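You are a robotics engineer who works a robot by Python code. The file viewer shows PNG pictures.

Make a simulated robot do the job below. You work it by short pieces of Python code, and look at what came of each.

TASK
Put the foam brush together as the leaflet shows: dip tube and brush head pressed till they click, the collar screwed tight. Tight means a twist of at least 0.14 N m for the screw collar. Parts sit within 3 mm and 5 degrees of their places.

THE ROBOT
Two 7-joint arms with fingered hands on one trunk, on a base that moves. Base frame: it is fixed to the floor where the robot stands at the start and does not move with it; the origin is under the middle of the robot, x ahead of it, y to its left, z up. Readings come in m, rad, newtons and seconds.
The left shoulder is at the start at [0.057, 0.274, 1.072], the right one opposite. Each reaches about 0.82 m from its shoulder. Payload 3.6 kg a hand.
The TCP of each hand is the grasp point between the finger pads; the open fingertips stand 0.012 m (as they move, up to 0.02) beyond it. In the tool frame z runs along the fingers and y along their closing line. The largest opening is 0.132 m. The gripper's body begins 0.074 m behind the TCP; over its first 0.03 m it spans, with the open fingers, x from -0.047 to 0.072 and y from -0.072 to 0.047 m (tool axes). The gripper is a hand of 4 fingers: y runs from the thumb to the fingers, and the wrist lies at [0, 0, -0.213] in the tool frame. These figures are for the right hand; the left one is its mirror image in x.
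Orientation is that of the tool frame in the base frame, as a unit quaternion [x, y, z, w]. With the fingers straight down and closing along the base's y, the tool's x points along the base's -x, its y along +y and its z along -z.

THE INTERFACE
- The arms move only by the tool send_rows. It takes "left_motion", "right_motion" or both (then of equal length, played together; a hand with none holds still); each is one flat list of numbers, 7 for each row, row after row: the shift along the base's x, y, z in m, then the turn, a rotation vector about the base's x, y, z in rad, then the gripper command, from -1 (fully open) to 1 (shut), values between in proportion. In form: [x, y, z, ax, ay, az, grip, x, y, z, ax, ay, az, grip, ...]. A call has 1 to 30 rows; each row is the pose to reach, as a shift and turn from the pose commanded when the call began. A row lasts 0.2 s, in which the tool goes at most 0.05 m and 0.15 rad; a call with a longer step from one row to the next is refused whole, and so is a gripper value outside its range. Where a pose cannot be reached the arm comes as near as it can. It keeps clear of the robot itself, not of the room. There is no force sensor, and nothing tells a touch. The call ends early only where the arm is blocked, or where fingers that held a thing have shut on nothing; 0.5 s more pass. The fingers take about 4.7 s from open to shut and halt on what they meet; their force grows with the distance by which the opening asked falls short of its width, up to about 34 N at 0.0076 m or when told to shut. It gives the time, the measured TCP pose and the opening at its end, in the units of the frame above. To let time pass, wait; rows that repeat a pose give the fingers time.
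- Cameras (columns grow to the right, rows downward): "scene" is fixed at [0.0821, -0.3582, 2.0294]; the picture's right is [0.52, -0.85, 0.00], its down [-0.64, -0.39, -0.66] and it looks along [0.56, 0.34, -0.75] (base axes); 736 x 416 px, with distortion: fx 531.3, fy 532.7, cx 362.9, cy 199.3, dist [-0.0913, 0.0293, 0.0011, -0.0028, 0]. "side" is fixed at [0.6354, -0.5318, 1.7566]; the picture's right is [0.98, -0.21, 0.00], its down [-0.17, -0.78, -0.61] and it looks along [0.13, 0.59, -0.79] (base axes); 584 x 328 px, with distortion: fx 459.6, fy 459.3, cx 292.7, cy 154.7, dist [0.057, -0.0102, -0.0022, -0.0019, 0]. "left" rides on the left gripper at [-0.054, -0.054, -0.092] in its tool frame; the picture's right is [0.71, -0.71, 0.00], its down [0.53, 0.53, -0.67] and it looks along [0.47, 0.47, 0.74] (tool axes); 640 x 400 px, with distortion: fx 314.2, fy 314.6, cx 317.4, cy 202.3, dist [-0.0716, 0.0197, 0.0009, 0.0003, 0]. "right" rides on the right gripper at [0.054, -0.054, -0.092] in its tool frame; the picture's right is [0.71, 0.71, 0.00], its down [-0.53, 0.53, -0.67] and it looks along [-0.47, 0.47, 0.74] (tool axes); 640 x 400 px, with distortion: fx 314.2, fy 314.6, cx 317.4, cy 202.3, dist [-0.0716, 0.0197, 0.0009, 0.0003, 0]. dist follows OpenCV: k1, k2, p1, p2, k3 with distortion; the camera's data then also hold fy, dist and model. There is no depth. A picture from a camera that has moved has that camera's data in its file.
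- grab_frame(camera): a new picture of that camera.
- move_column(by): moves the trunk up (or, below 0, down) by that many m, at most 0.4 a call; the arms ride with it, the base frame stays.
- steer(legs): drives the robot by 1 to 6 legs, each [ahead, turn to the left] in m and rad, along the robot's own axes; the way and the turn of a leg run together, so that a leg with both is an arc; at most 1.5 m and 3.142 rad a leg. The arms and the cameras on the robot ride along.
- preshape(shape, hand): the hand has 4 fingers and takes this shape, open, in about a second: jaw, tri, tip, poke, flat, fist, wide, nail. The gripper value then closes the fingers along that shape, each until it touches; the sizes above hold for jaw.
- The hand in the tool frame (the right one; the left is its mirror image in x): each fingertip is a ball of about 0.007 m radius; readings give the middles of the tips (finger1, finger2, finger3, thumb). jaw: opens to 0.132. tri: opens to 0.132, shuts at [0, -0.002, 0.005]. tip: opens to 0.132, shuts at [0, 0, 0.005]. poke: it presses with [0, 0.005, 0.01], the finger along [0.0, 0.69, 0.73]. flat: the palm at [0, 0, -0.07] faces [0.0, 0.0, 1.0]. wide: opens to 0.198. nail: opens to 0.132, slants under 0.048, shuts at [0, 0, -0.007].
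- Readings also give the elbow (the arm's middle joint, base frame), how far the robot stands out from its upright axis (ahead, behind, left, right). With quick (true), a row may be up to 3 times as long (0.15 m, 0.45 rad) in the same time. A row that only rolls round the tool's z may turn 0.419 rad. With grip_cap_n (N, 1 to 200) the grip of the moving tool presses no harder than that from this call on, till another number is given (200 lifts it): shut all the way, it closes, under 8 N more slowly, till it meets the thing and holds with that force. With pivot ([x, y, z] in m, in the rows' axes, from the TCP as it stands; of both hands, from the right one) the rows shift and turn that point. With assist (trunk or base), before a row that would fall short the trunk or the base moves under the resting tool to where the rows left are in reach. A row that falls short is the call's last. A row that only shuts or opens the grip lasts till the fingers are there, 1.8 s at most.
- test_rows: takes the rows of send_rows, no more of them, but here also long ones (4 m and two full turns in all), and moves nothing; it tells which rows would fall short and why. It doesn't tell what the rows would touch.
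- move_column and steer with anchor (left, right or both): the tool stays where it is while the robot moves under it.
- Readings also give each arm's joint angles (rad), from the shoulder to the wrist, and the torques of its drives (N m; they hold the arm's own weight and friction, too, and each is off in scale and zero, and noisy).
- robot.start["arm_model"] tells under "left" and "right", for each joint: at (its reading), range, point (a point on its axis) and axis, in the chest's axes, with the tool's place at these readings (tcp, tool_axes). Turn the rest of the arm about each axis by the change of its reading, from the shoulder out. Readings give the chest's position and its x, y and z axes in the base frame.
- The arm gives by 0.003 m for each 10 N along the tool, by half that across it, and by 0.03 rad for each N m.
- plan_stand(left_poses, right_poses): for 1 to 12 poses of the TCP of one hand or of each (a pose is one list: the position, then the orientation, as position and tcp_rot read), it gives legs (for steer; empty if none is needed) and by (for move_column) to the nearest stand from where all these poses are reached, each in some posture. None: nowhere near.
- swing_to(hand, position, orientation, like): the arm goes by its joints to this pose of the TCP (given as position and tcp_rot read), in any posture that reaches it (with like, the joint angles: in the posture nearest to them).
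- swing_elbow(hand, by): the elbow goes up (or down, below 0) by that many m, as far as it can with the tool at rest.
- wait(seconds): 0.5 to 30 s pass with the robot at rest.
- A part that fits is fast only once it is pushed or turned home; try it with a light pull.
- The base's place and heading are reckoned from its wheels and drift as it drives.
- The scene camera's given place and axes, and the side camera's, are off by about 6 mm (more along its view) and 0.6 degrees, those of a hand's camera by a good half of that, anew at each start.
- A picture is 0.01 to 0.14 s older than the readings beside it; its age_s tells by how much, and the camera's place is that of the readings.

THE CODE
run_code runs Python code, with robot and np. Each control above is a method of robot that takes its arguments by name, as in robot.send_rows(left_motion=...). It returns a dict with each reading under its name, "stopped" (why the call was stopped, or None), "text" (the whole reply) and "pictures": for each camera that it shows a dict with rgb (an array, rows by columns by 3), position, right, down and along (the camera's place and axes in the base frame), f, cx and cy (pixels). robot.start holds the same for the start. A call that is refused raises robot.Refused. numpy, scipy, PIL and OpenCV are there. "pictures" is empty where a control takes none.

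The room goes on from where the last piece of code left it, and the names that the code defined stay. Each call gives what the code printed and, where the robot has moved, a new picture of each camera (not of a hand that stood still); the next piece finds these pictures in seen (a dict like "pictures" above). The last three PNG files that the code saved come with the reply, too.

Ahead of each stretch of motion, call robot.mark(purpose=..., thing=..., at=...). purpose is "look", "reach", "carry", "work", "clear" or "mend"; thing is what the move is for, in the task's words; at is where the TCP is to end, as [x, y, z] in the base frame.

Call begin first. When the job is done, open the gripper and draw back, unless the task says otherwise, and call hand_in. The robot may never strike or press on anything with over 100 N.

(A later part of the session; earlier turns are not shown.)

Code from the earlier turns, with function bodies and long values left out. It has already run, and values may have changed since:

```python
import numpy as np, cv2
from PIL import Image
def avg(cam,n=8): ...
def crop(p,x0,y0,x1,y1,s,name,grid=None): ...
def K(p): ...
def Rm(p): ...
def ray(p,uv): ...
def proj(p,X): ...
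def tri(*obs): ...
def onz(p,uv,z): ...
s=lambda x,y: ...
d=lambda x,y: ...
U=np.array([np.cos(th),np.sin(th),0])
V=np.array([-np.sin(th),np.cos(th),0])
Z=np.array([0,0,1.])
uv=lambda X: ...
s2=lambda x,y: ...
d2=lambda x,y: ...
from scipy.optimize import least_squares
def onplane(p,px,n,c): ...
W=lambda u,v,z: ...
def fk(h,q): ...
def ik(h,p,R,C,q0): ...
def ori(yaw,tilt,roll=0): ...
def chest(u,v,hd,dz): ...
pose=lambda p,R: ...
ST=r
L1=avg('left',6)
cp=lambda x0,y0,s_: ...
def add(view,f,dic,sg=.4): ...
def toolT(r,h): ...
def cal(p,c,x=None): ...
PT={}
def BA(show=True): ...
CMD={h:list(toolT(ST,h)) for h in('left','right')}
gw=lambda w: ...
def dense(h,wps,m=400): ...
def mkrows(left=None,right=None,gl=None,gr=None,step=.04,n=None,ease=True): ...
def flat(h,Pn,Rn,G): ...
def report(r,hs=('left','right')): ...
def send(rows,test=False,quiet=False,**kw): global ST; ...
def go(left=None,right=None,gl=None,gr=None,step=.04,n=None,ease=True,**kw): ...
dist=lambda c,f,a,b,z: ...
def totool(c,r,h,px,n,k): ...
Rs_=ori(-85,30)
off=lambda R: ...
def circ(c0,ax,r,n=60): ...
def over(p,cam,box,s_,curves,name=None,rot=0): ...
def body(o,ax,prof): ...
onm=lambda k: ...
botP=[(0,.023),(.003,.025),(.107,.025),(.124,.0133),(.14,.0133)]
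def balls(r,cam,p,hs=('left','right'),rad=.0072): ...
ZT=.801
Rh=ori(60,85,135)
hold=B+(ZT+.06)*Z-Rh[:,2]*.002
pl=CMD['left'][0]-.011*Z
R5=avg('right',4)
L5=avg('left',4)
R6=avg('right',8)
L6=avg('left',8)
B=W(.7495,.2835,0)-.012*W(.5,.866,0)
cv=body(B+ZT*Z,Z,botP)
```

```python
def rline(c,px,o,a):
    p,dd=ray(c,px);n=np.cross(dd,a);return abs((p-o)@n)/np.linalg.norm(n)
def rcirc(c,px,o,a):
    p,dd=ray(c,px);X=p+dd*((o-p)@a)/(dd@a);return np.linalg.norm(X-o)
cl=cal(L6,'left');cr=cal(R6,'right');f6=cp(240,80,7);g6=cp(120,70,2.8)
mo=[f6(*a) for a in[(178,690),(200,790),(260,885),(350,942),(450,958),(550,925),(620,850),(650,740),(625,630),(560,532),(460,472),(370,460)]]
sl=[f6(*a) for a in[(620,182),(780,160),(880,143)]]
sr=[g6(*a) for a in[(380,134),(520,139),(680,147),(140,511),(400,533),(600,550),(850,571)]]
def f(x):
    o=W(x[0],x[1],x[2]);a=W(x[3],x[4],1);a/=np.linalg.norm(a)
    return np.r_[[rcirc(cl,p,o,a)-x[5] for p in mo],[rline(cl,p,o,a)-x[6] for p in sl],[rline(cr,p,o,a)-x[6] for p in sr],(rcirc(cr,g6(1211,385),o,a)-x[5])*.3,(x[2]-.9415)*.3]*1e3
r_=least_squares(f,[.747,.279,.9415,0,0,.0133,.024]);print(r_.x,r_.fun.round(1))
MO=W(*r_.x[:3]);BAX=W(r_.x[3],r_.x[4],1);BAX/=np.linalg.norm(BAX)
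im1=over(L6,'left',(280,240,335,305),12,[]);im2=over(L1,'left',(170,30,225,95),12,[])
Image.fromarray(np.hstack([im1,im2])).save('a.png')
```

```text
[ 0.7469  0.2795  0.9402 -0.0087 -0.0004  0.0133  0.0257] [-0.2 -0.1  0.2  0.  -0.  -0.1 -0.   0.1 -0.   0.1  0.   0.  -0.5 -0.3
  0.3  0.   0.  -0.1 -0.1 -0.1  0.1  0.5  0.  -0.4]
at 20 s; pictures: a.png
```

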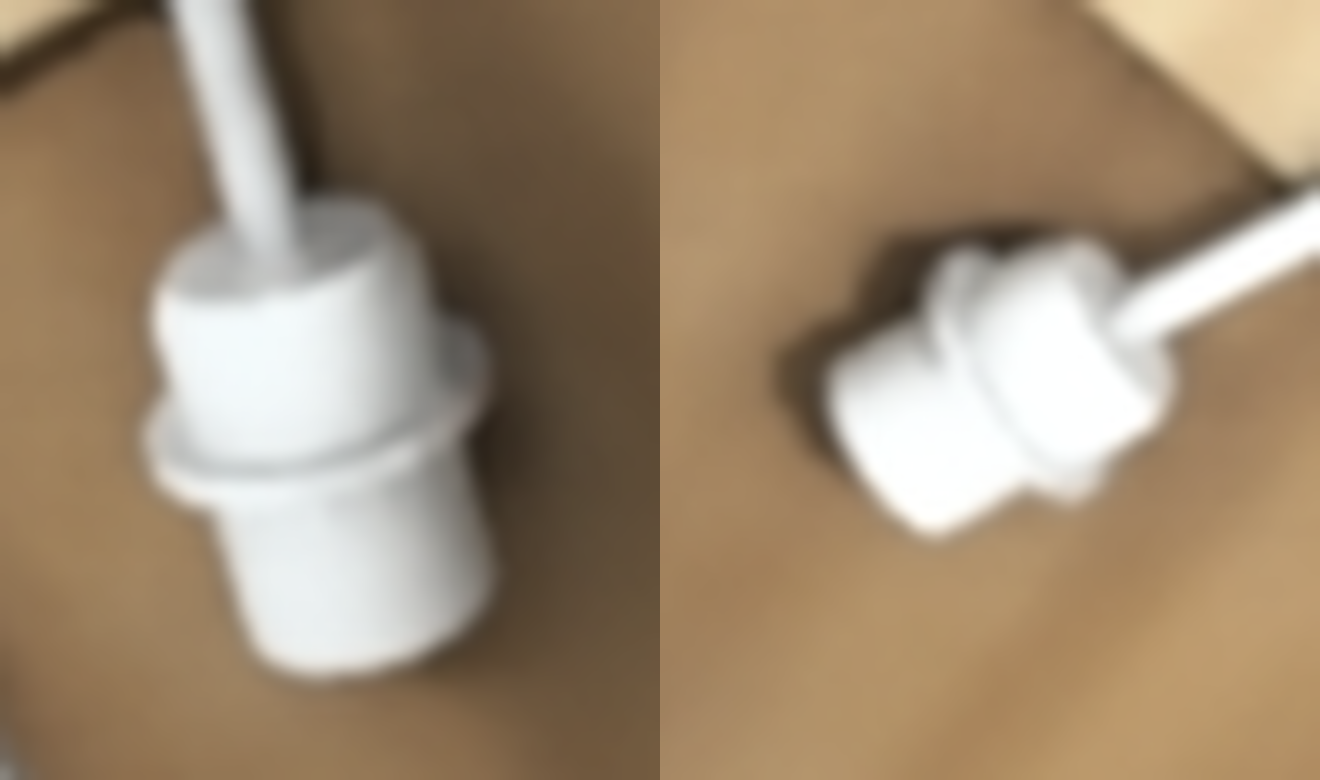

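```python
a6=cp(280,240,12);a1=cp(170,30,12);c1=cal(L1,'left')
T={}
for k,a,b in[('pb',(280,255),(462,315)),('fl',(317,405),(357,372)),('top',(372,610),(230,450))]:
    X,e=tri((cl,a6(*a)),(c1,a1(*b)));T[k]=X;print(k,uv(X),e,uv(onz(cl,a6(*a),.814)),uv(onz(c1,a1(*b),.814)))
flg=(onz(cl,a6(317,405),.814)+onz(c1,a1(357,372),.814))/2
tax=flg-PT['tubetip'];TL=np.linalg.norm(tax);tax/=TL;tyaw=np.degrees(np.arctan2(tax@V,tax@U));print(TL,uv(tax),tyaw)
Rt=ori(tyaw,-5);pin=flg+tax*.0105+.001*Z
pre=pin-Rt[:,2]*.045
p0=CMD['left'][0]
lw=[(p0+W(.003,.018,.04),ori(-80,26)),(W(.80,.335,1.0),ori(-15,5)),(W(.85,.36,.965),ori(tyaw-8,-3)),(pre,Rt)]
rows=mkrows(lw,gl=gw(.04));send(rows,test=True)
def sim(rows,h='left',k=3):
    Cn=(np.array(ST['chest position']),np.array(ST['chest axes']).T);q=np.array(ST[h+'_joint angles']);n=len(rows[h][0])
    for i in range(n):
        p=rows[h][0][i];R=rows[h][1][i].as_matrix();q,e1,e2,el=ik(h,p,R,Cn,q)
        if i%k==0 or i==n-1:print(i,uv(p).round(3),'cam',uv(p+R@[-.06,-.06,-.1]).round(2),'f1',uv(p+R@[-.095,0,-.007]).round(2),'f3',uv(p+R@[.095,0,-.007]).round(2),q.round(2),round(e1,3),uv(el).round(2))
sim(rows,k=2)
```

```text
pb [0.8573 0.3399 0.8108] [0.0008, 0.0008] [0.8554 0.3399 0.814 ] [0.857  0.3376 0.814 ]
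fl [0.8619 0.352  0.8117] [0.0003, 0.0003] [0.8603 0.3515 0.814 ] [0.8617 0.3506 0.814 ]
top [0.8672 0.3681 0.8135] [0.0002, 0.0002] [0.8669 0.3681 0.814 ] [0.8671 0.3676 0.814 ]
0.12630909401383736 [0.358  0.9333 0.0292] 69.01325038013489
27 rows: every row is in reach
left fingertips at the last pose, as now bent (base frame): [[0.996, 0.132, 0.861], [0.913, 0.08, 0.857], [0.876, -0.011, 0.878], [0.959, 0.041, 0.857]]
0 [0.753 0.291 0.946] cam [0.69 0.28 1.06] f1 [0.76 0.21 1.  ] f3 [0.74 0.38 0.91] [ 1.34  1.44 -1.01  2.09 -1.12  1.19 -2.1 ] 0.0 [0.55 0.61 1.11]
2 [0.758 0.309 0.978] cam [0.71 0.28 1.1 ] f1 [0.78 0.23 1.02] f3 [0.73 0.39 0.95] [ 1.55  1.48 -1.14  2.07 -1.1   1.25 -1.92] 0.0 [0.55 0.61 1.14]
4 [0.766 0.318 0.988] cam [0.73 0.27 1.1 ] f1 [0.81 0.24 1.03] f3 [0.72 0.4  0.96] [ 1.69  1.48 -1.27  2.05 -1.13  1.29 -1.68] 0.0 [0.55 0.6  1.16]
6 [0.776 0.324 0.994] cam [0.76 0.26 1.11] f1 [0.84 0.26 1.03] f3 [0.71 0.39 0.98] [ 1.8   1.44 -1.36  2.02 -1.16  1.34 -1.44] 0.0 [0.56 0.59 1.18]
8 [0.786 0.328 0.998] cam [0.79 0.26 1.11] f1 [0.86 0.28 1.02] f3 [0.71 0.38 0.99] [ 1.89  1.39 -1.45  1.96 -1.18  1.39 -1.21] 0.0 [0.57 0.58 1.19]
10 [0.795 0.333 1.   ] cam [0.82 0.26 1.11] f1 [0.88 0.3  1.02] f3 [0.71 0.37 1.  ] [ 1.96  1.32 -1.54  1.89 -1.18  1.45 -1.01] 0.0 [0.58 0.56 1.2 ]
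12 [0.804 0.338 1.   ] cam [0.85 0.27 1.1 ] f1 [0.9  0.32 1.01] f3 [0.71 0.35 1.  ] [ 2.    1.28 -1.59  1.83 -1.17  1.49 -0.81] 0.0 [0.59 0.55 1.21]
14 [0.813 0.343 0.998] cam [0.87 0.29 1.1 ] f1 [0.91 0.35 1.01] f3 [0.72 0.33 1.  ] [ 2.    1.26 -1.61  1.77 -1.16  1.5  -0.62] 0.0 [0.59 0.55 1.21]
16 [0.821 0.347 0.994] cam [0.89 0.31 1.1 ] f1 [0.91 0.38 1.  ] f3 [0.73 0.32 1.  ] [ 1.99  1.24 -1.63  1.72 -1.15  1.5  -0.42] 0.0 [0.6  0.54 1.2 ]
18 [0.83  0.352 0.988] cam [0.91 0.33 1.09] f1 [0.91 0.4  0.99] f3 [0.75 0.3  0.99] [ 1.97  1.22 -1.64  1.67 -1.14  1.51 -0.23] 0.0 [0.6  0.54 1.2 ]
20 [0.839 0.356 0.979] cam [0.92 0.36 1.08] f1 [0.91 0.42 0.98] f3 [0.77 0.29 0.99] [ 1.95  1.2  -1.65  1.62 -1.13  1.5  -0.03] 0.0 [0.61 0.54 1.2 ]
22 [0.849 0.359 0.967] cam [0.93 0.38 1.06] f1 [0.9  0.44 0.97] f3 [0.8  0.28 0.98] [ 1.91  1.18 -1.65  1.56 -1.13  1.49  0.16] 0.0 [0.62 0.54 1.19]
24 [0.861 0.363 0.899] cam [0.94 0.4  0.99] f1 [0.9  0.45 0.9 ] f3 [0.82 0.28 0.91] [ 1.74  1.15 -1.6   1.55 -1.21  1.39  0.28] 0.0 [0.63 0.54 1.15]
26 [0.866 0.365 0.86 ] cam [0.95 0.41 0.95] f1 [0.9  0.45 0.86] f3 [0.83 0.28 0.88] [ 1.64  1.13 -1.57  1.53 -1.26  1.34  0.31] 0.0 [0.64 0.54 1.12]
at 20 s; pictures: scene, side
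```

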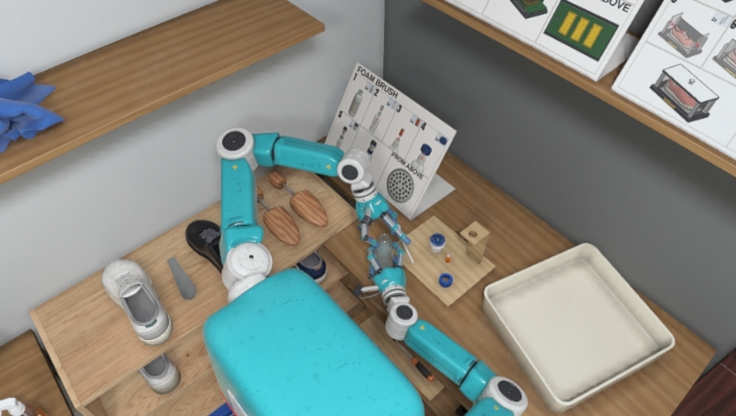

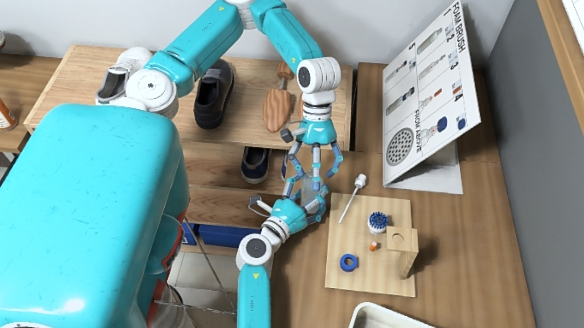

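```python
robot.mark(purpose="reach",thing="dip tube",at=list(map(float,pin-Rt[:,2]*.005)))
r=go(lw,gl=lambda t:gw(.046) if t<.3 else gw(.04),step=.046)
L7=avg('left',8);ST7=ST
tubeP=[(-TL,.0025),(-.0135,.0025),(-.0135,.0108),(0,.0133),(.018,.0095)]
cv=body(flg,tax,tubeP)
over(L7,'left',(200,40,440,260),5,cv+balls(ST,'left',L7,['left']),'a.png');
```

```text
t 24.9 stopped None chest [0.3651, -0.0569, 1.0462]
left uvz [0.8655 0.3636 0.8618] err mm [-0.7 -1.   1.7] rot err [0.    0.004 0.003] w 0.0397 
  q [1.651, 1.129, -1.573, 1.538, -1.257, 1.347, 0.319] tau [13.72, 2.85, 3.96, -1.57, -0.07, -0.03, 0.06] elbow [0.64 0.54 1.13] 
  tips [[-0.0896, -0.0001, -0.004], [-0.0003, 0.0262, 0.0047], [0.0953, -0.0001, -0.0078], [-0.0001, -0.0274, 0.0049]]
at 25 s; pictures: scene, left, side, a.png
```

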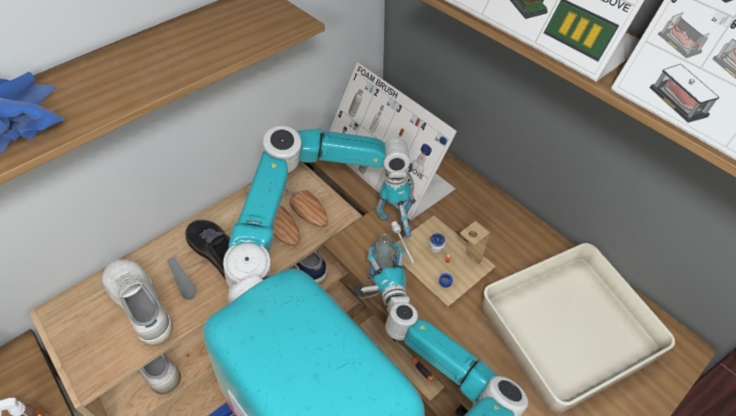

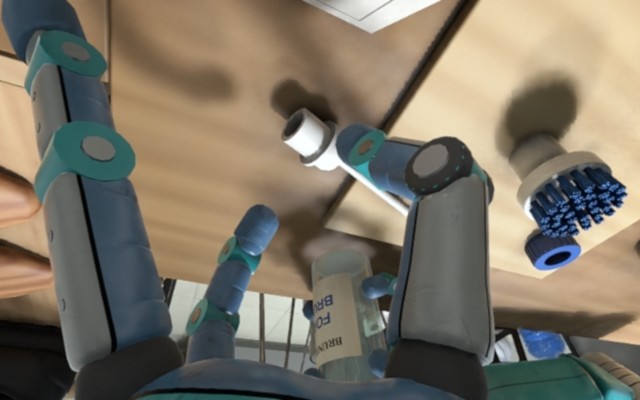

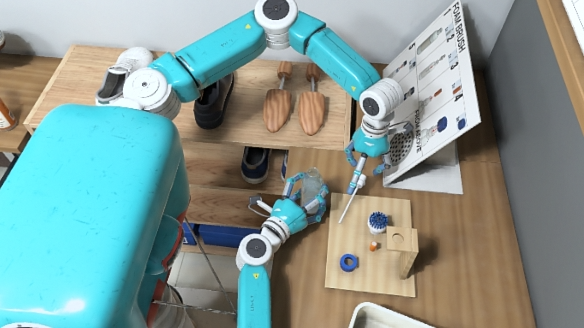

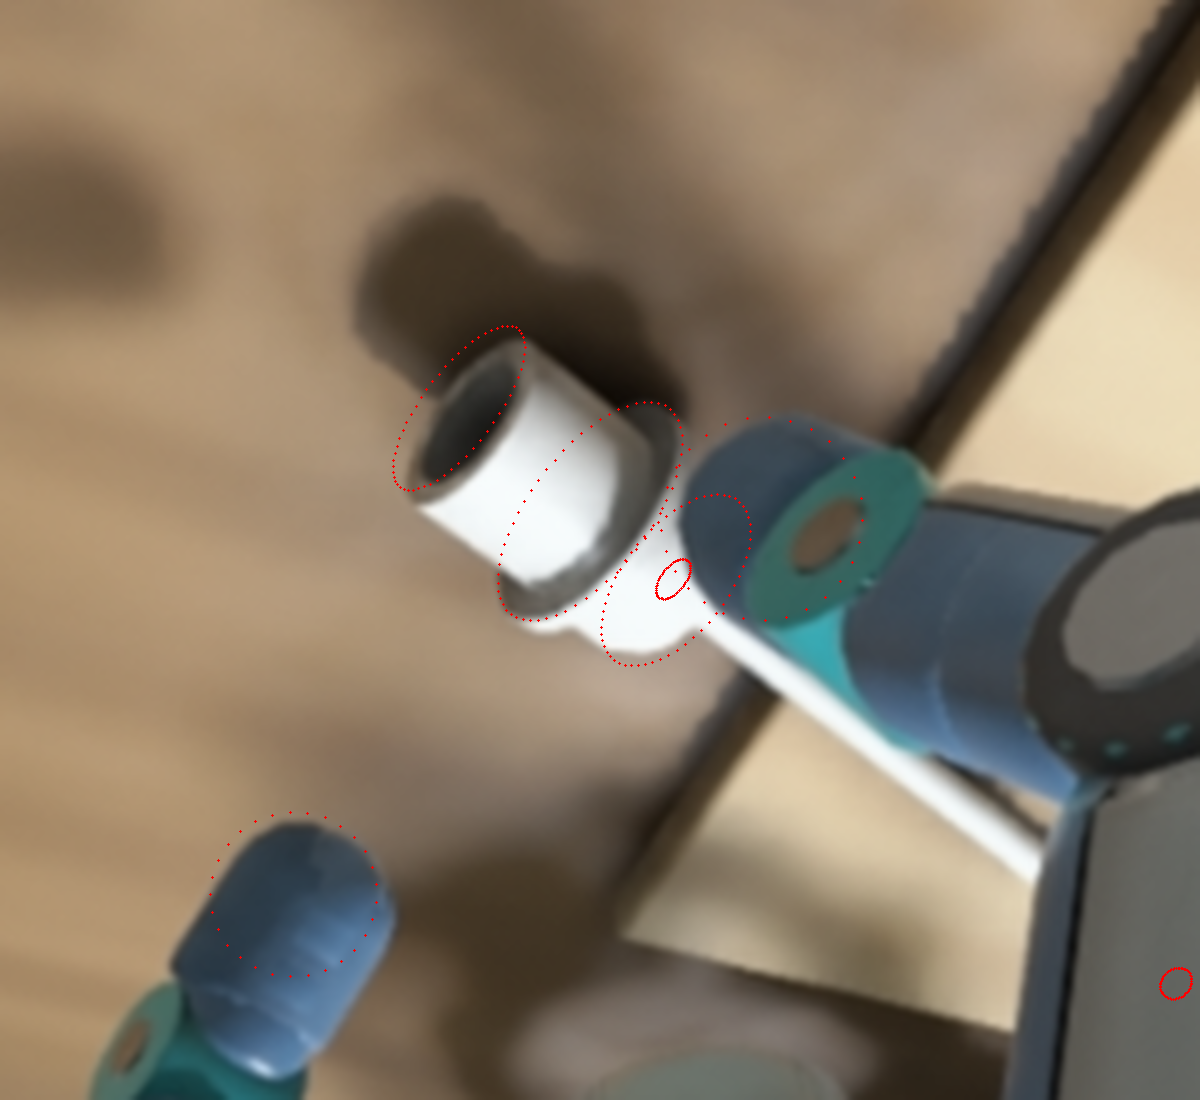

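```python
pin=flg+tax*.0095
g=pin-Rt[:,2]*.005+W(.0005,.0003,-.0012)
r=go([(g,Rt)],gl=gw(.036),step=.02)
r=go([(g,Rt)],gl=1.,n=1,grip_cap_n=8)
L8=avg('left',8);ST8=ST
tubeP[-1]=(.016,.0095)
over(L8,'left',(200,80,440,300),5,body(flg,tax,tubeP)+balls(ST,'left',L8,['left']),'a.png');
```

```text
t 26.3 stopped None chest [0.3652, -0.0569, 1.0462]
left uvz [0.863  0.3604 0.8209] err mm [-2.1 -0.3  2.8] rot err [0.    0.004 0.003] w 0.0354 
  q [1.583, 1.1, -1.59, 1.546, -1.306, 1.271, 0.337] tau [13.8, 3.94, 4.16, -0.87, -0.22, -0.09, 0.08] elbow [0.64 0.54 1.11] 
  tips [[-0.0942, 0.0, -0.0079], [0.0006, 0.0242, 0.0058], [0.0923, -0.0004, -0.0058], [-0.0006, -0.0252, 0.0054]]
t 28.0 stopped None chest [0.3652, -0.0569, 1.0462]
left uvz [0.8629 0.3605 0.8209] err mm [-2.2 -0.2  2.8] rot err [0.    0.004 0.003] w 0.0159 
  q [1.583, 1.101, -1.59, 1.546, -1.306, 1.271, 0.337] tau [14.25, 3.19, 4.1, -1.21, -0.15, 0.02, 0.07] elbow [0.64 0.54 1.11] 
  tips [[-0.0858, -0.0002, -0.0006], [0.0, 0.0138, 0.0044], [0.0868, -0.0003, -0.0021], [-0.0002, -0.0131, 0.0059]]
at 28 s; pictures: scene, left, side, a.png
```

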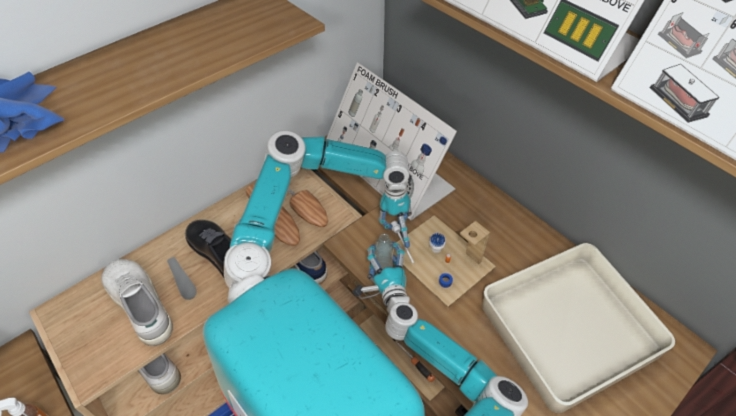

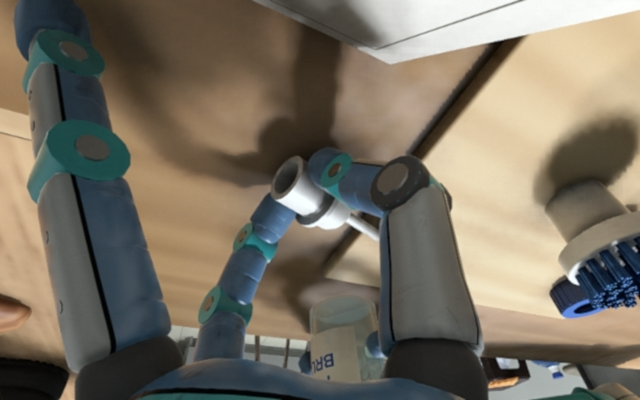

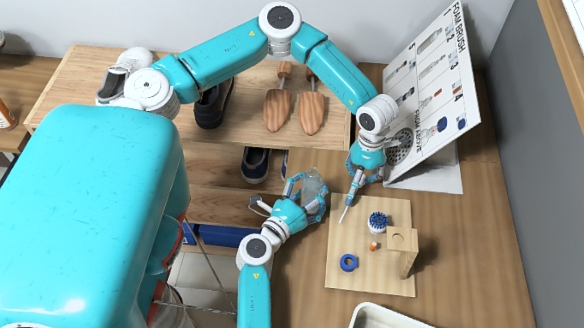

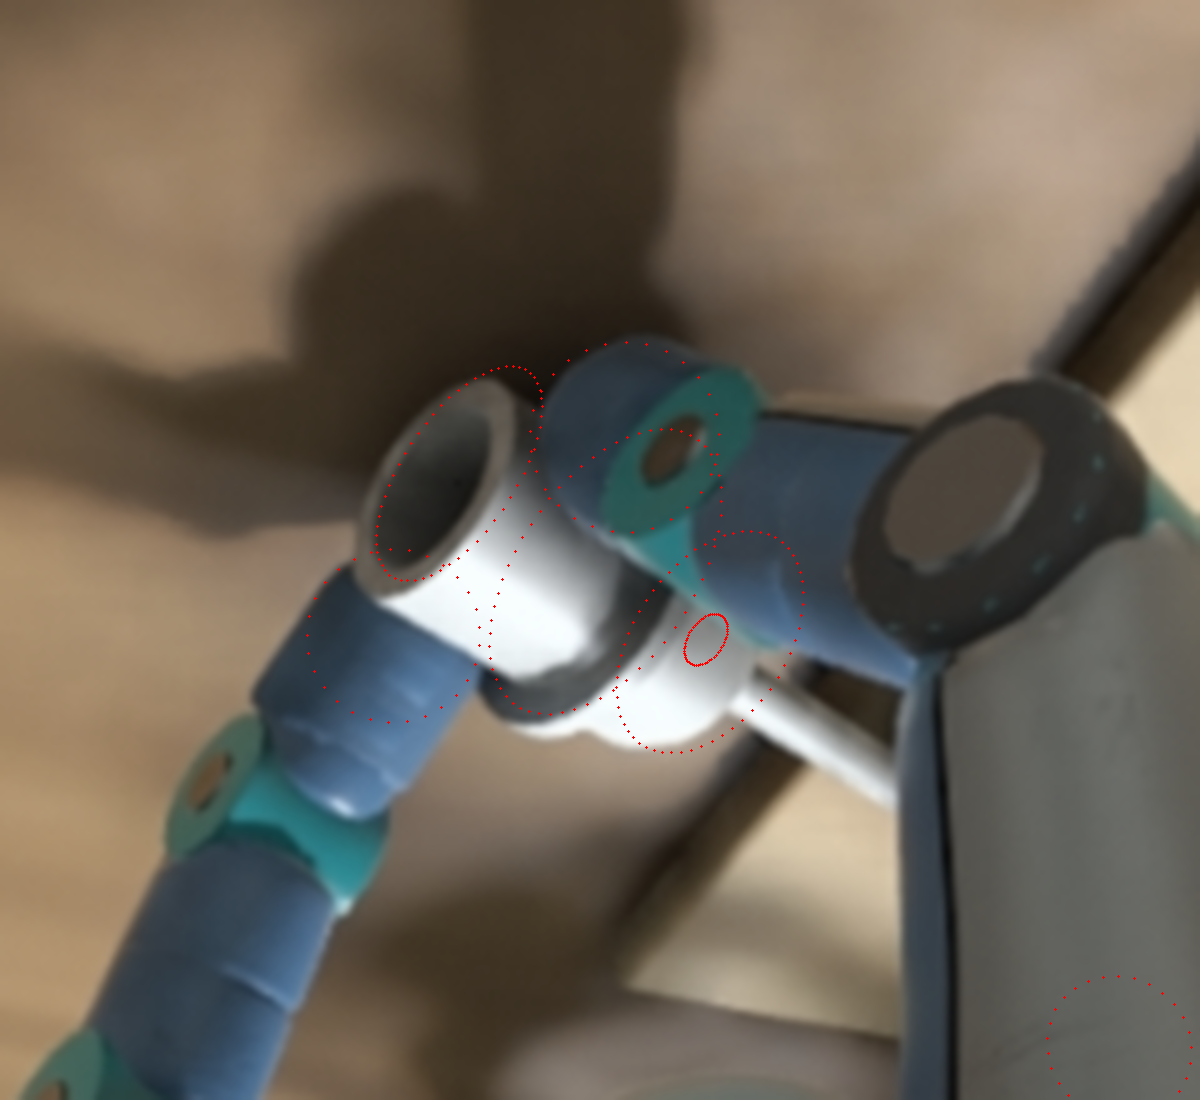

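```python
p8,R8=toolT(ST8,'left')
flT=R8.T@(flg-p8);axT=R8.T@tax;print(flT,axT)
flT=np.array([.0095,0,.006]);tipT=flT-axT*TL
DY=-65;Dv=W(np.cos(np.radians(DY)),np.sin(np.radians(DY)),0)
Ri=ori(DY,70);pI=MO+.03*Z-Ri@tipT
p0=CMD['left'][0]
lw=[(p0+W(-.003,0,.10),Rt),(W(.84,.345,1.03),ori(40,5)),(W(.79,.29,1.10),ori(-20,38)),(pI,Ri)]
rows=mkrows(lw,step=.046);print(len(rows['left'][0]))
for i in range(0,len(rows['left'][0]),2):print(i,uv(rows['left'][0][i]+rows['left'][1][i].apply(tipT)).round(3))
sim(rows);send(rows,test=True)
```

```text
[ 0.0088 -0.0016  0.0077] [-0.9931 -0.0029 -0.1176]
24
0 [0.816 0.234 0.827]
2 [0.813 0.234 0.907]
4 [0.775 0.245 0.963]
6 [0.739 0.26  0.997]
8 [0.716 0.275 1.006]
10 [0.701 0.29  1.01 ]
12 [0.695 0.304 1.009]
14 [0.698 0.317 1.004]
16 [0.708 0.32  0.994]
18 [0.72  0.312 0.984]
20 [0.733 0.298 0.976]
22 [0.745 0.283 0.971]
0 [0.865 0.361 0.836] cam [0.95 0.4  0.93] f1 [0.9  0.45 0.83] f3 [0.83 0.27 0.85] [ 1.59  1.11 -1.56  1.54 -1.3   1.31  0.33] 0.0 [0.64 0.54 1.11]
3 [0.859 0.359 0.952] cam [0.94 0.39 1.05] f1 [0.9  0.44 0.95] f3 [0.81 0.28 0.96] [ 1.87  1.16 -1.64  1.54 -1.16  1.47  0.2 ] 0.0 [0.62 0.53 1.18]
6 [0.84  0.345 1.03 ] cam [0.92 0.33 1.13] f1 [0.91 0.41 1.04] f3 [0.77 0.28 1.03] [ 2.09  1.17 -1.68  1.61 -1.15  1.57 -0.08] 0.0 [0.61 0.52 1.23]
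9 [0.823 0.328 1.065] cam [0.87 0.29 1.18] f1 [0.91 0.36 1.1 ] f3 [0.74 0.29 1.05] [ 2.13  1.28 -1.56  1.82 -1.27  1.51 -0.25] 0.0 [0.58 0.54 1.23]
12 [0.805 0.308 1.09 ] cam [0.81 0.26 1.21] f1 [0.89 0.31 1.14] f3 [0.72 0.31 1.05] [ 2.08  1.38 -1.39  2.02 -1.37  1.42 -0.46] 0.0 [0.56 0.56 1.22]
15 [0.789 0.289 1.1  ] cam [0.75 0.24 1.22] f1 [0.85 0.26 1.16] f3 [0.72 0.32 1.05] [ 1.93  1.48 -1.18  2.18 -1.45  1.28 -0.71] 0.0 [0.54 0.59 1.2 ]
18 [0.775 0.274 1.103] cam [0.71 0.26 1.21] f1 [0.82 0.24 1.18] f3 [0.72 0.31 1.03] [ 1.37  1.57 -0.64  2.27 -1.4   1.02 -1.03] 0.0 [0.52 0.62 1.14]
21 [0.762 0.26  1.104] cam [0.68 0.29 1.2 ] f1 [0.78 0.23 1.19] f3 [0.74 0.3  1.02] [ 0.85  1.44 -0.17  2.25 -1.24  0.86 -1.52] 0.0 [0.51 0.64 1.06]
23 [0.758 0.255 1.104] cam [0.67 0.3  1.19] f1 [0.77 0.23 1.2 ] f3 [0.74 0.29 1.02] [ 0.76  1.33 -0.08  2.22 -1.18  0.88 -1.69] 0.0 [0.52 0.63 1.03]
24 rows: every row is in reach
left fingertips at the last pose, as now bent (base frame): [[0.801, -0.035, 1.187], [0.812, -0.01, 1.104], [0.794, 0.024, 1.025], [0.785, -0.013, 1.104]]
at 28 s; pictures: scene, side
```

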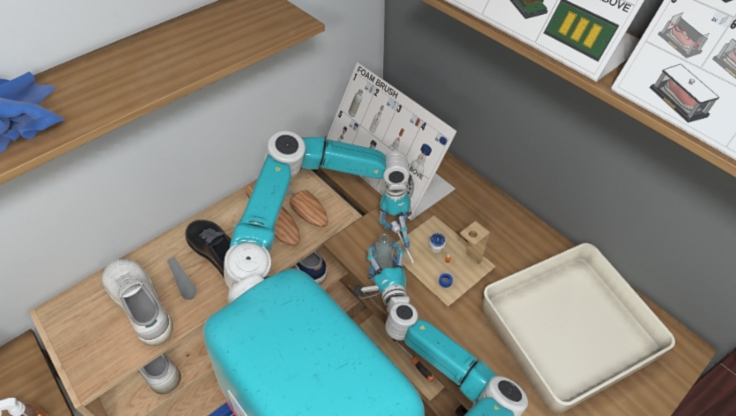

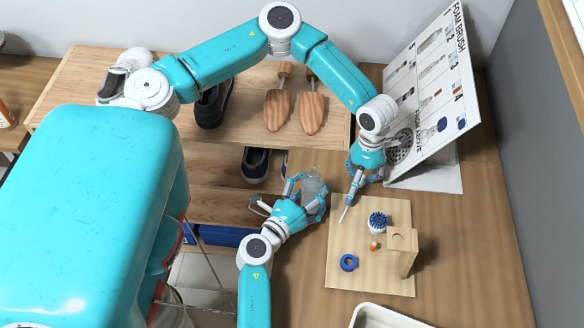

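```python
robot.mark(purpose="carry",thing="dip tube",at=list(map(float,MO+.016*Z)))
lw[0]=(p0+W(-.003,0,.115),Rt)
r=go(lw,step=.046)
L9=avg('left',6);R9=avg('right',6);D9=avg('side',8);S9=avg('scene',8);ST9=ST
def tubecv(r):
    p,R=toolT(r,'left');return body(p+R@flT,R@axT,tubeP)
cv=tubecv(ST)+[circ(MO,Z,.0133)]
def around(p,cam,X,w,h,s_,cv):
    c_=proj(cal(p,cam),X)[0].round().astype(int);return over(p,cam,(c_[0]-w,c_[1]-h,c_[0]+w,c_[1]+h),s_,cv),cp(c_[0]-w,c_[1]-h,s_)
i1,fD=around(D9,'side',MO+.07*Z,35,55,9,cv);i2,fS=around(S9,'scene',MO+.07*Z,35,55,9,cv)
Image.fromarray(np.hstack([i1,i2])).save('a.png')
over(L9,'left',(240,100,560,330),4,cv,'b.png');
```

```text
t 33.3 stopped None chest [0.3665, -0.055, 1.0485]
left uvz [0.755  0.2549 1.1077] err mm [-2.8 -0.4  3.6] rot err [ 0.002  0.007 -0.002] w 0.0159 
  q [1.414, 1.761, -0.991, 2.258, -0.597, 0.489, -2.176] tau [7.26, 2.66, 3.73, -2.47, -0.07, -0.49, 0.12] elbow [0.47 0.64 1.15] 
  tips [[-0.0782, -0.0005, 0.0032], [0.0, 0.0138, 0.0044], [0.0777, 0.0005, 0.0027], [-0.0002, -0.0131, 0.0059]]
at 33 s; pictures: scene, left, side, a.png, b.png
```

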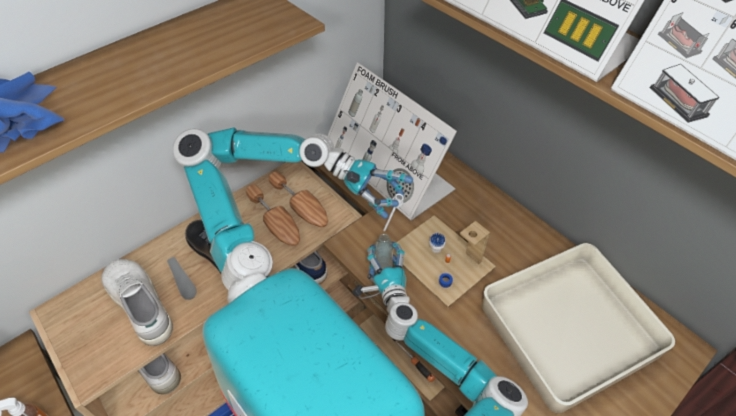

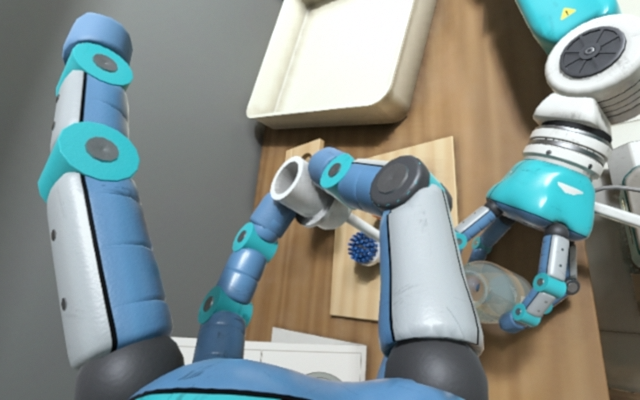

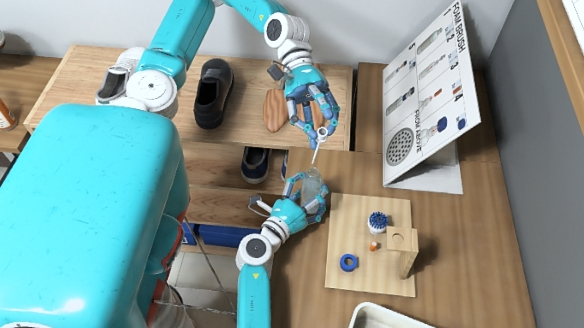

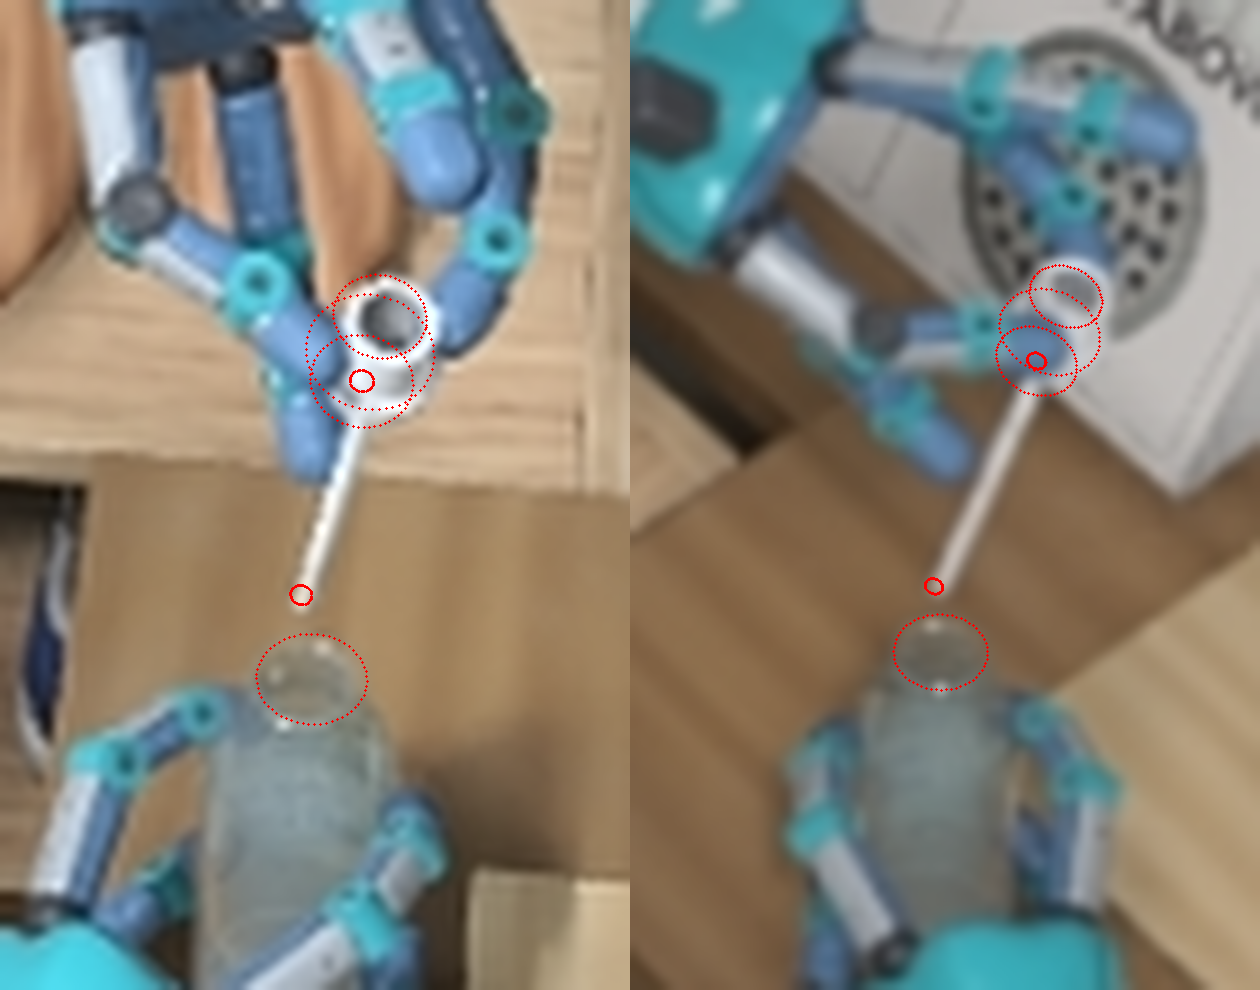

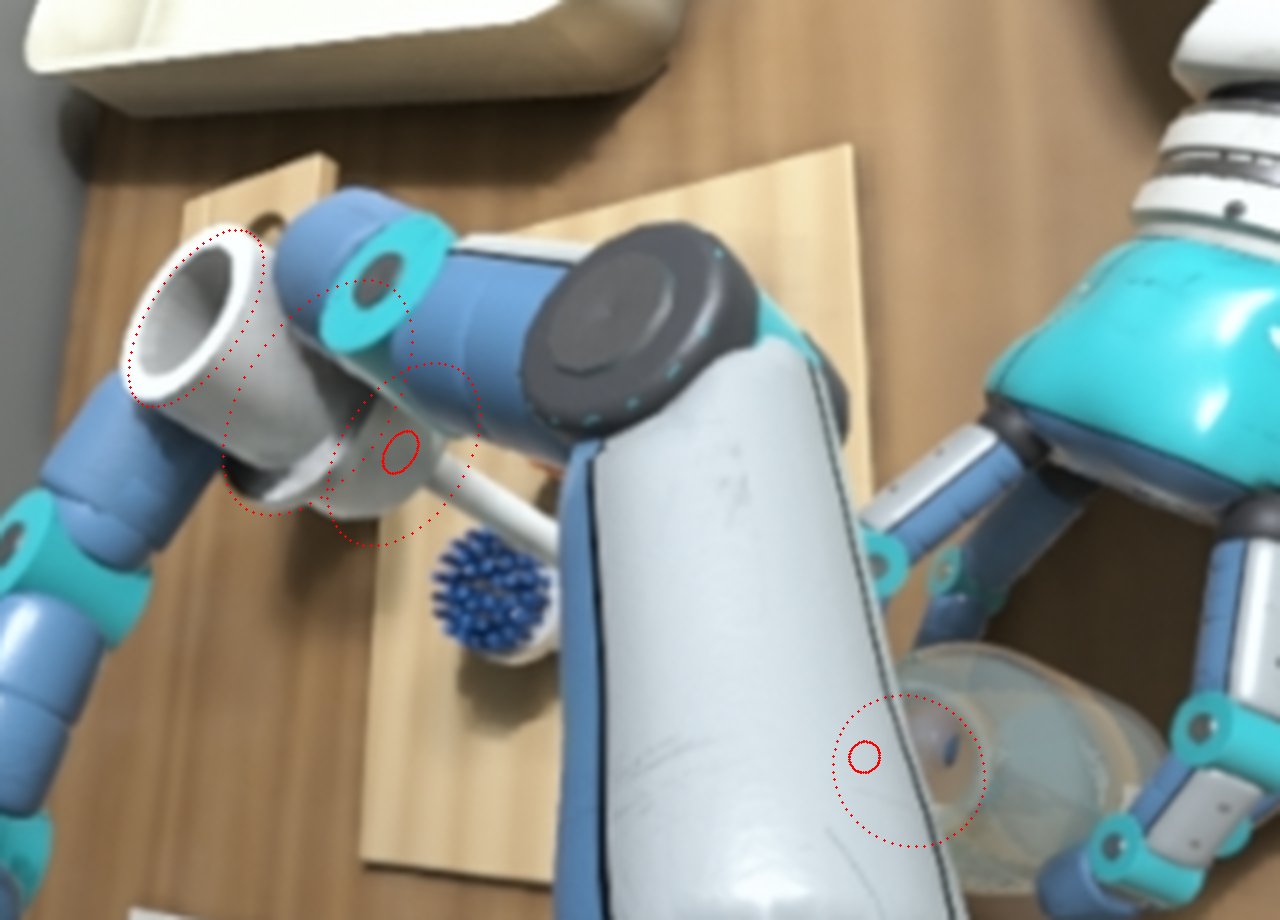

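```python
pinT=np.array([0,0,.005]);BIAS=W(-.0015,-.0005,.003)   # measured minus commanded
def at(X,R,pt=pinT): return (X-R@pt-BIAS,R)
lw=[at(MO+.105*Z+.024*Dv,Ri),at(MO+.098*Z+.004*Dv,ori(DY,68)),at(MO+.092*Z-.002*Dv,ori(DY,57))]
r=go(lw,step=.02)
def look(n=6):
    return avg('left',n),avg('right',n),avg('side',n),avg('scene',n)
La,Ra,Da,Sa=look()
p,R=toolT(ST,'left');pn=p+R@pinT
cv=body(pn-.0095*Z,Z,tubeP)+[circ(MO,Z,.0133)]
i1,fD=around(Da,'side',MO+.03*Z,35,50,9,cv);i2,fS=around(Sa,'scene',MO+.03*Z,35,50,9,cv)
Image.fromarray(np.hstack([i1,i2])).save('a.png')
over(La,'left',(240,100,560,330),4,cv,'b.png');over(Ra,'right',(300,100,640,330),4,cv,'c.png');
```

```text
t 35.8 stopped None chest [0.3642, -0.0564, 1.0461]
left uvz [0.7443 0.2846 1.0342] err mm [-1.4 -0.9  2.3] rot err [-0.     0.    -0.002] w 0.0159 
  q [1.403, 1.805, -1.098, 2.293, -0.763, 0.611, -2.133] tau [6.55, 2.92, 3.71, -1.92, 0.03, -0.6, 0.02] elbow [0.45 0.64 1.15] 
  tips [[-0.0782, -0.0005, 0.0032], [0.0, 0.0138, 0.0044], [0.0777, 0.0005, 0.0027], [-0.0002, -0.0131, 0.0059]]
at 36 s; pictures: scene, left, side, a.png, b.png, c.png
```

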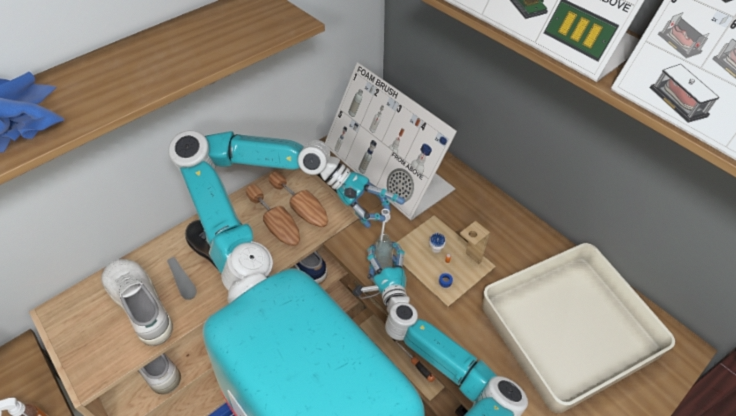

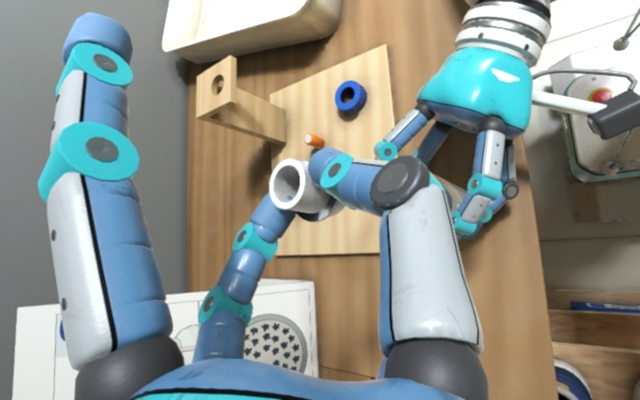

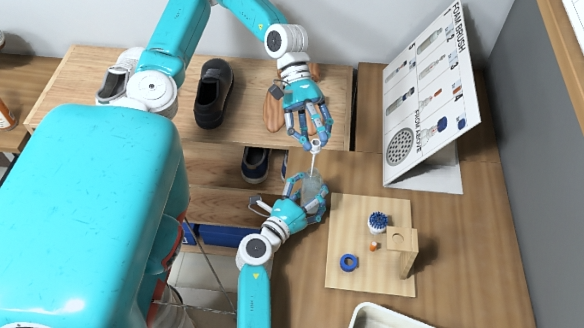

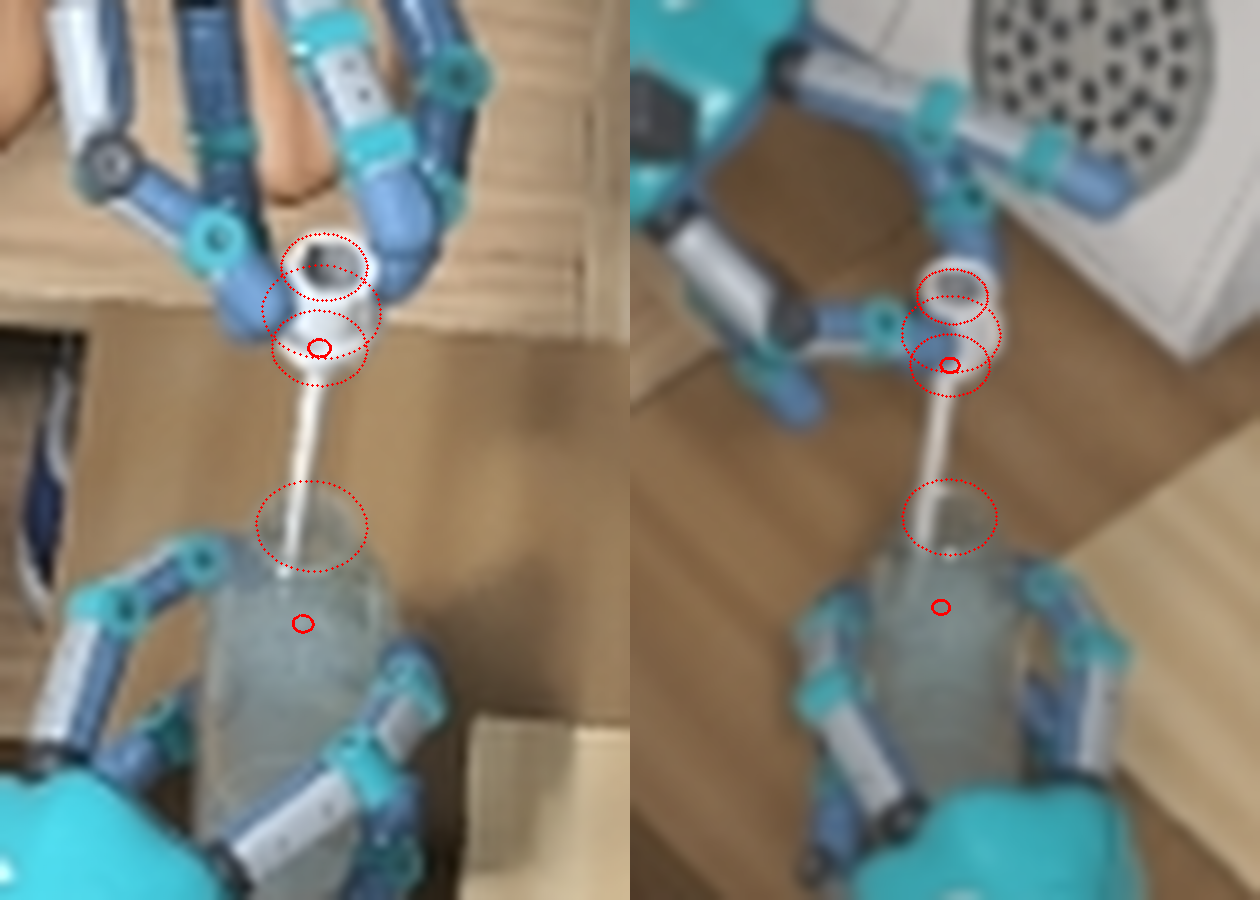

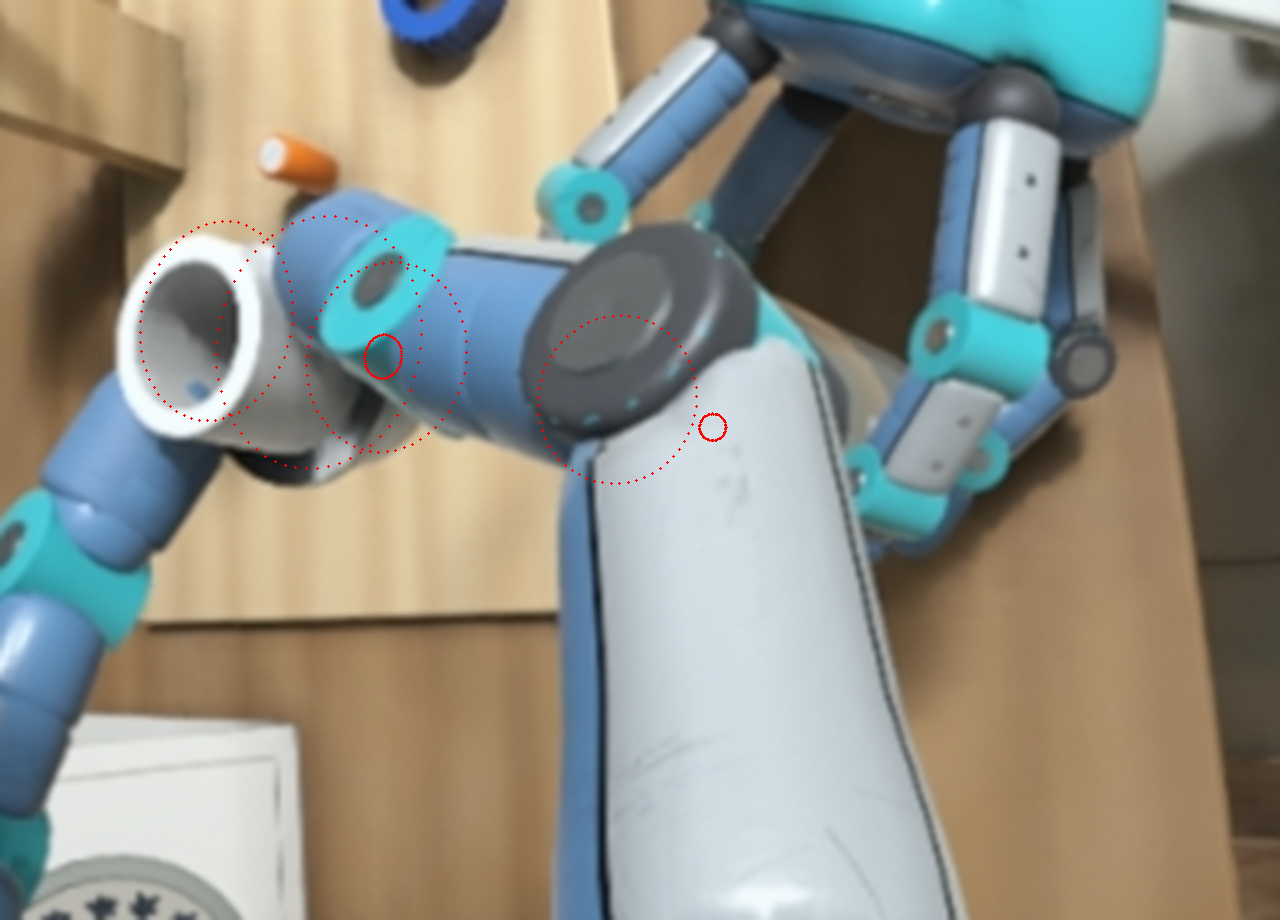

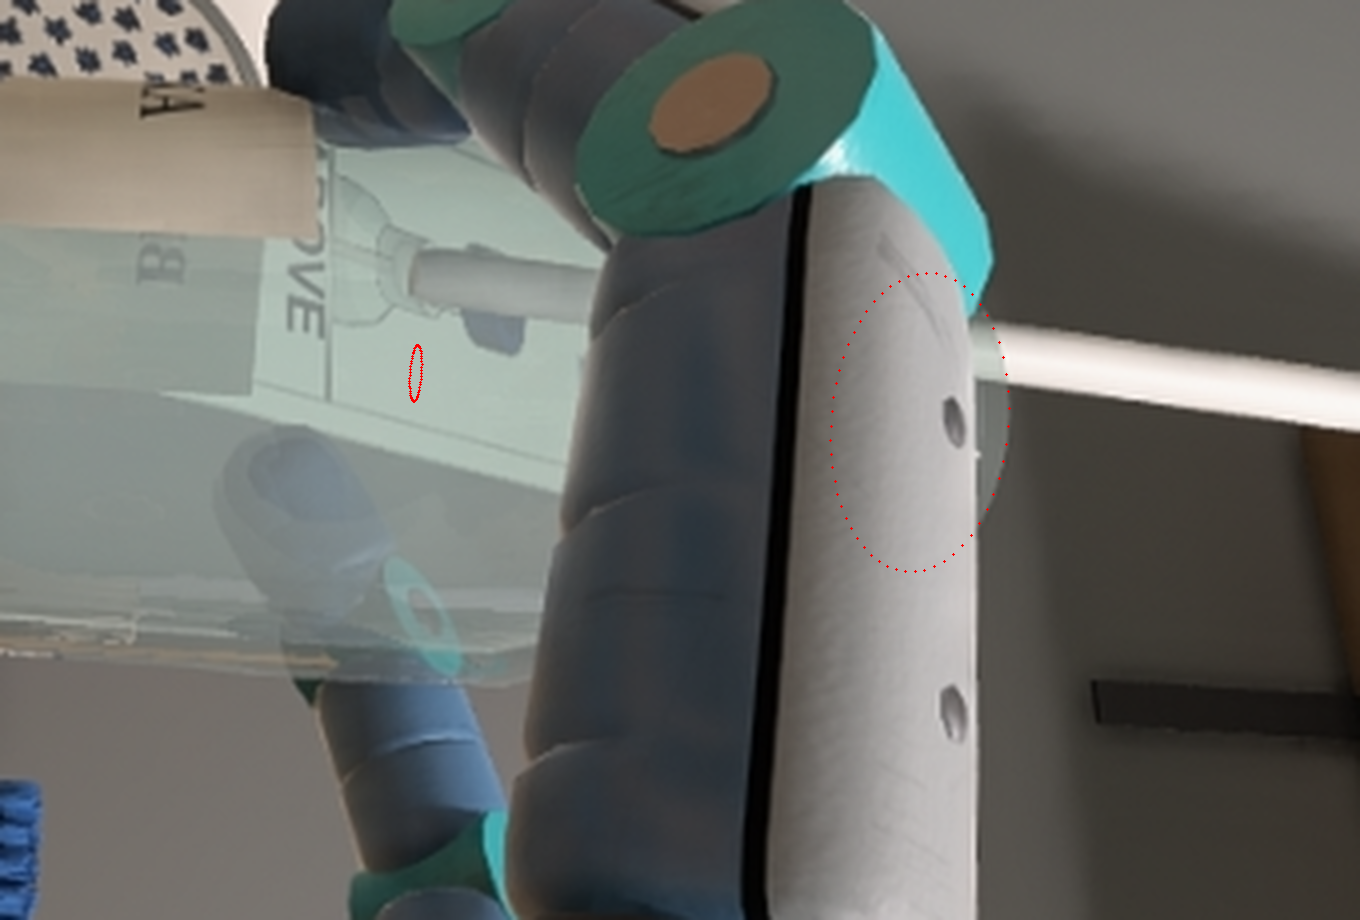

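```python
Rp=ori(DY,22)
lw=[at(MO+.082*Z-.005*Dv,ori(DY,40)),at(MO+.07*Z-.007*Dv,Rp),at(MO+.034*Z,Rp)]
r=go(lw,step=.028)
La,Ra,Da,Sa=look()
p,R=toolT(ST,'left');pn=p+R@pinT;print(uv(pn-MO))
cv=body(pn-.0095*Z,Z,tubeP)+[circ(MO,Z,.0133)]
axis=[MO+np.outer(np.linspace(-.12,.05,60),BAX)]
i1,fD=around(Da,'side',MO+.02*Z,35,40,9,cv);i2,fS=around(Sa,'scene',MO+.02*Z,35,40,9,cv)
Image.fromarray(np.hstack([i1,i2])).save('a.png')
over(La,'left',(240,90,440,260),6,cv,'b.png');over(Ra,'right',(160,100,640,300),3,cv+axis,'c.png');
```

```text
t 38.5 stopped None chest [0.3648, -0.0553, 1.0468]
left uvz [0.7461 0.2802 0.9777] err mm [-1.5 -1.5  1.9] rot err [ 0.001  0.003 -0.001] w 0.0159 
  q [1.653, 1.442, -1.199, 2.176, -1.197, 1.227, -1.6] tau [9.06, 2.49, 3.73, -2.02, -0.08, -0.18, 0.06] elbow [0.56 0.6  1.16] 
  tips [[-0.0782, -0.0005, 0.0032], [0.0, 0.0138, 0.0044], [0.0777, 0.0005, 0.0027], [-0.0002, -0.0131, 0.0059]]
[ 0.     -0.001   0.0329]
at 39 s; pictures: scene, left, side, a.png, b.png, c.png
```

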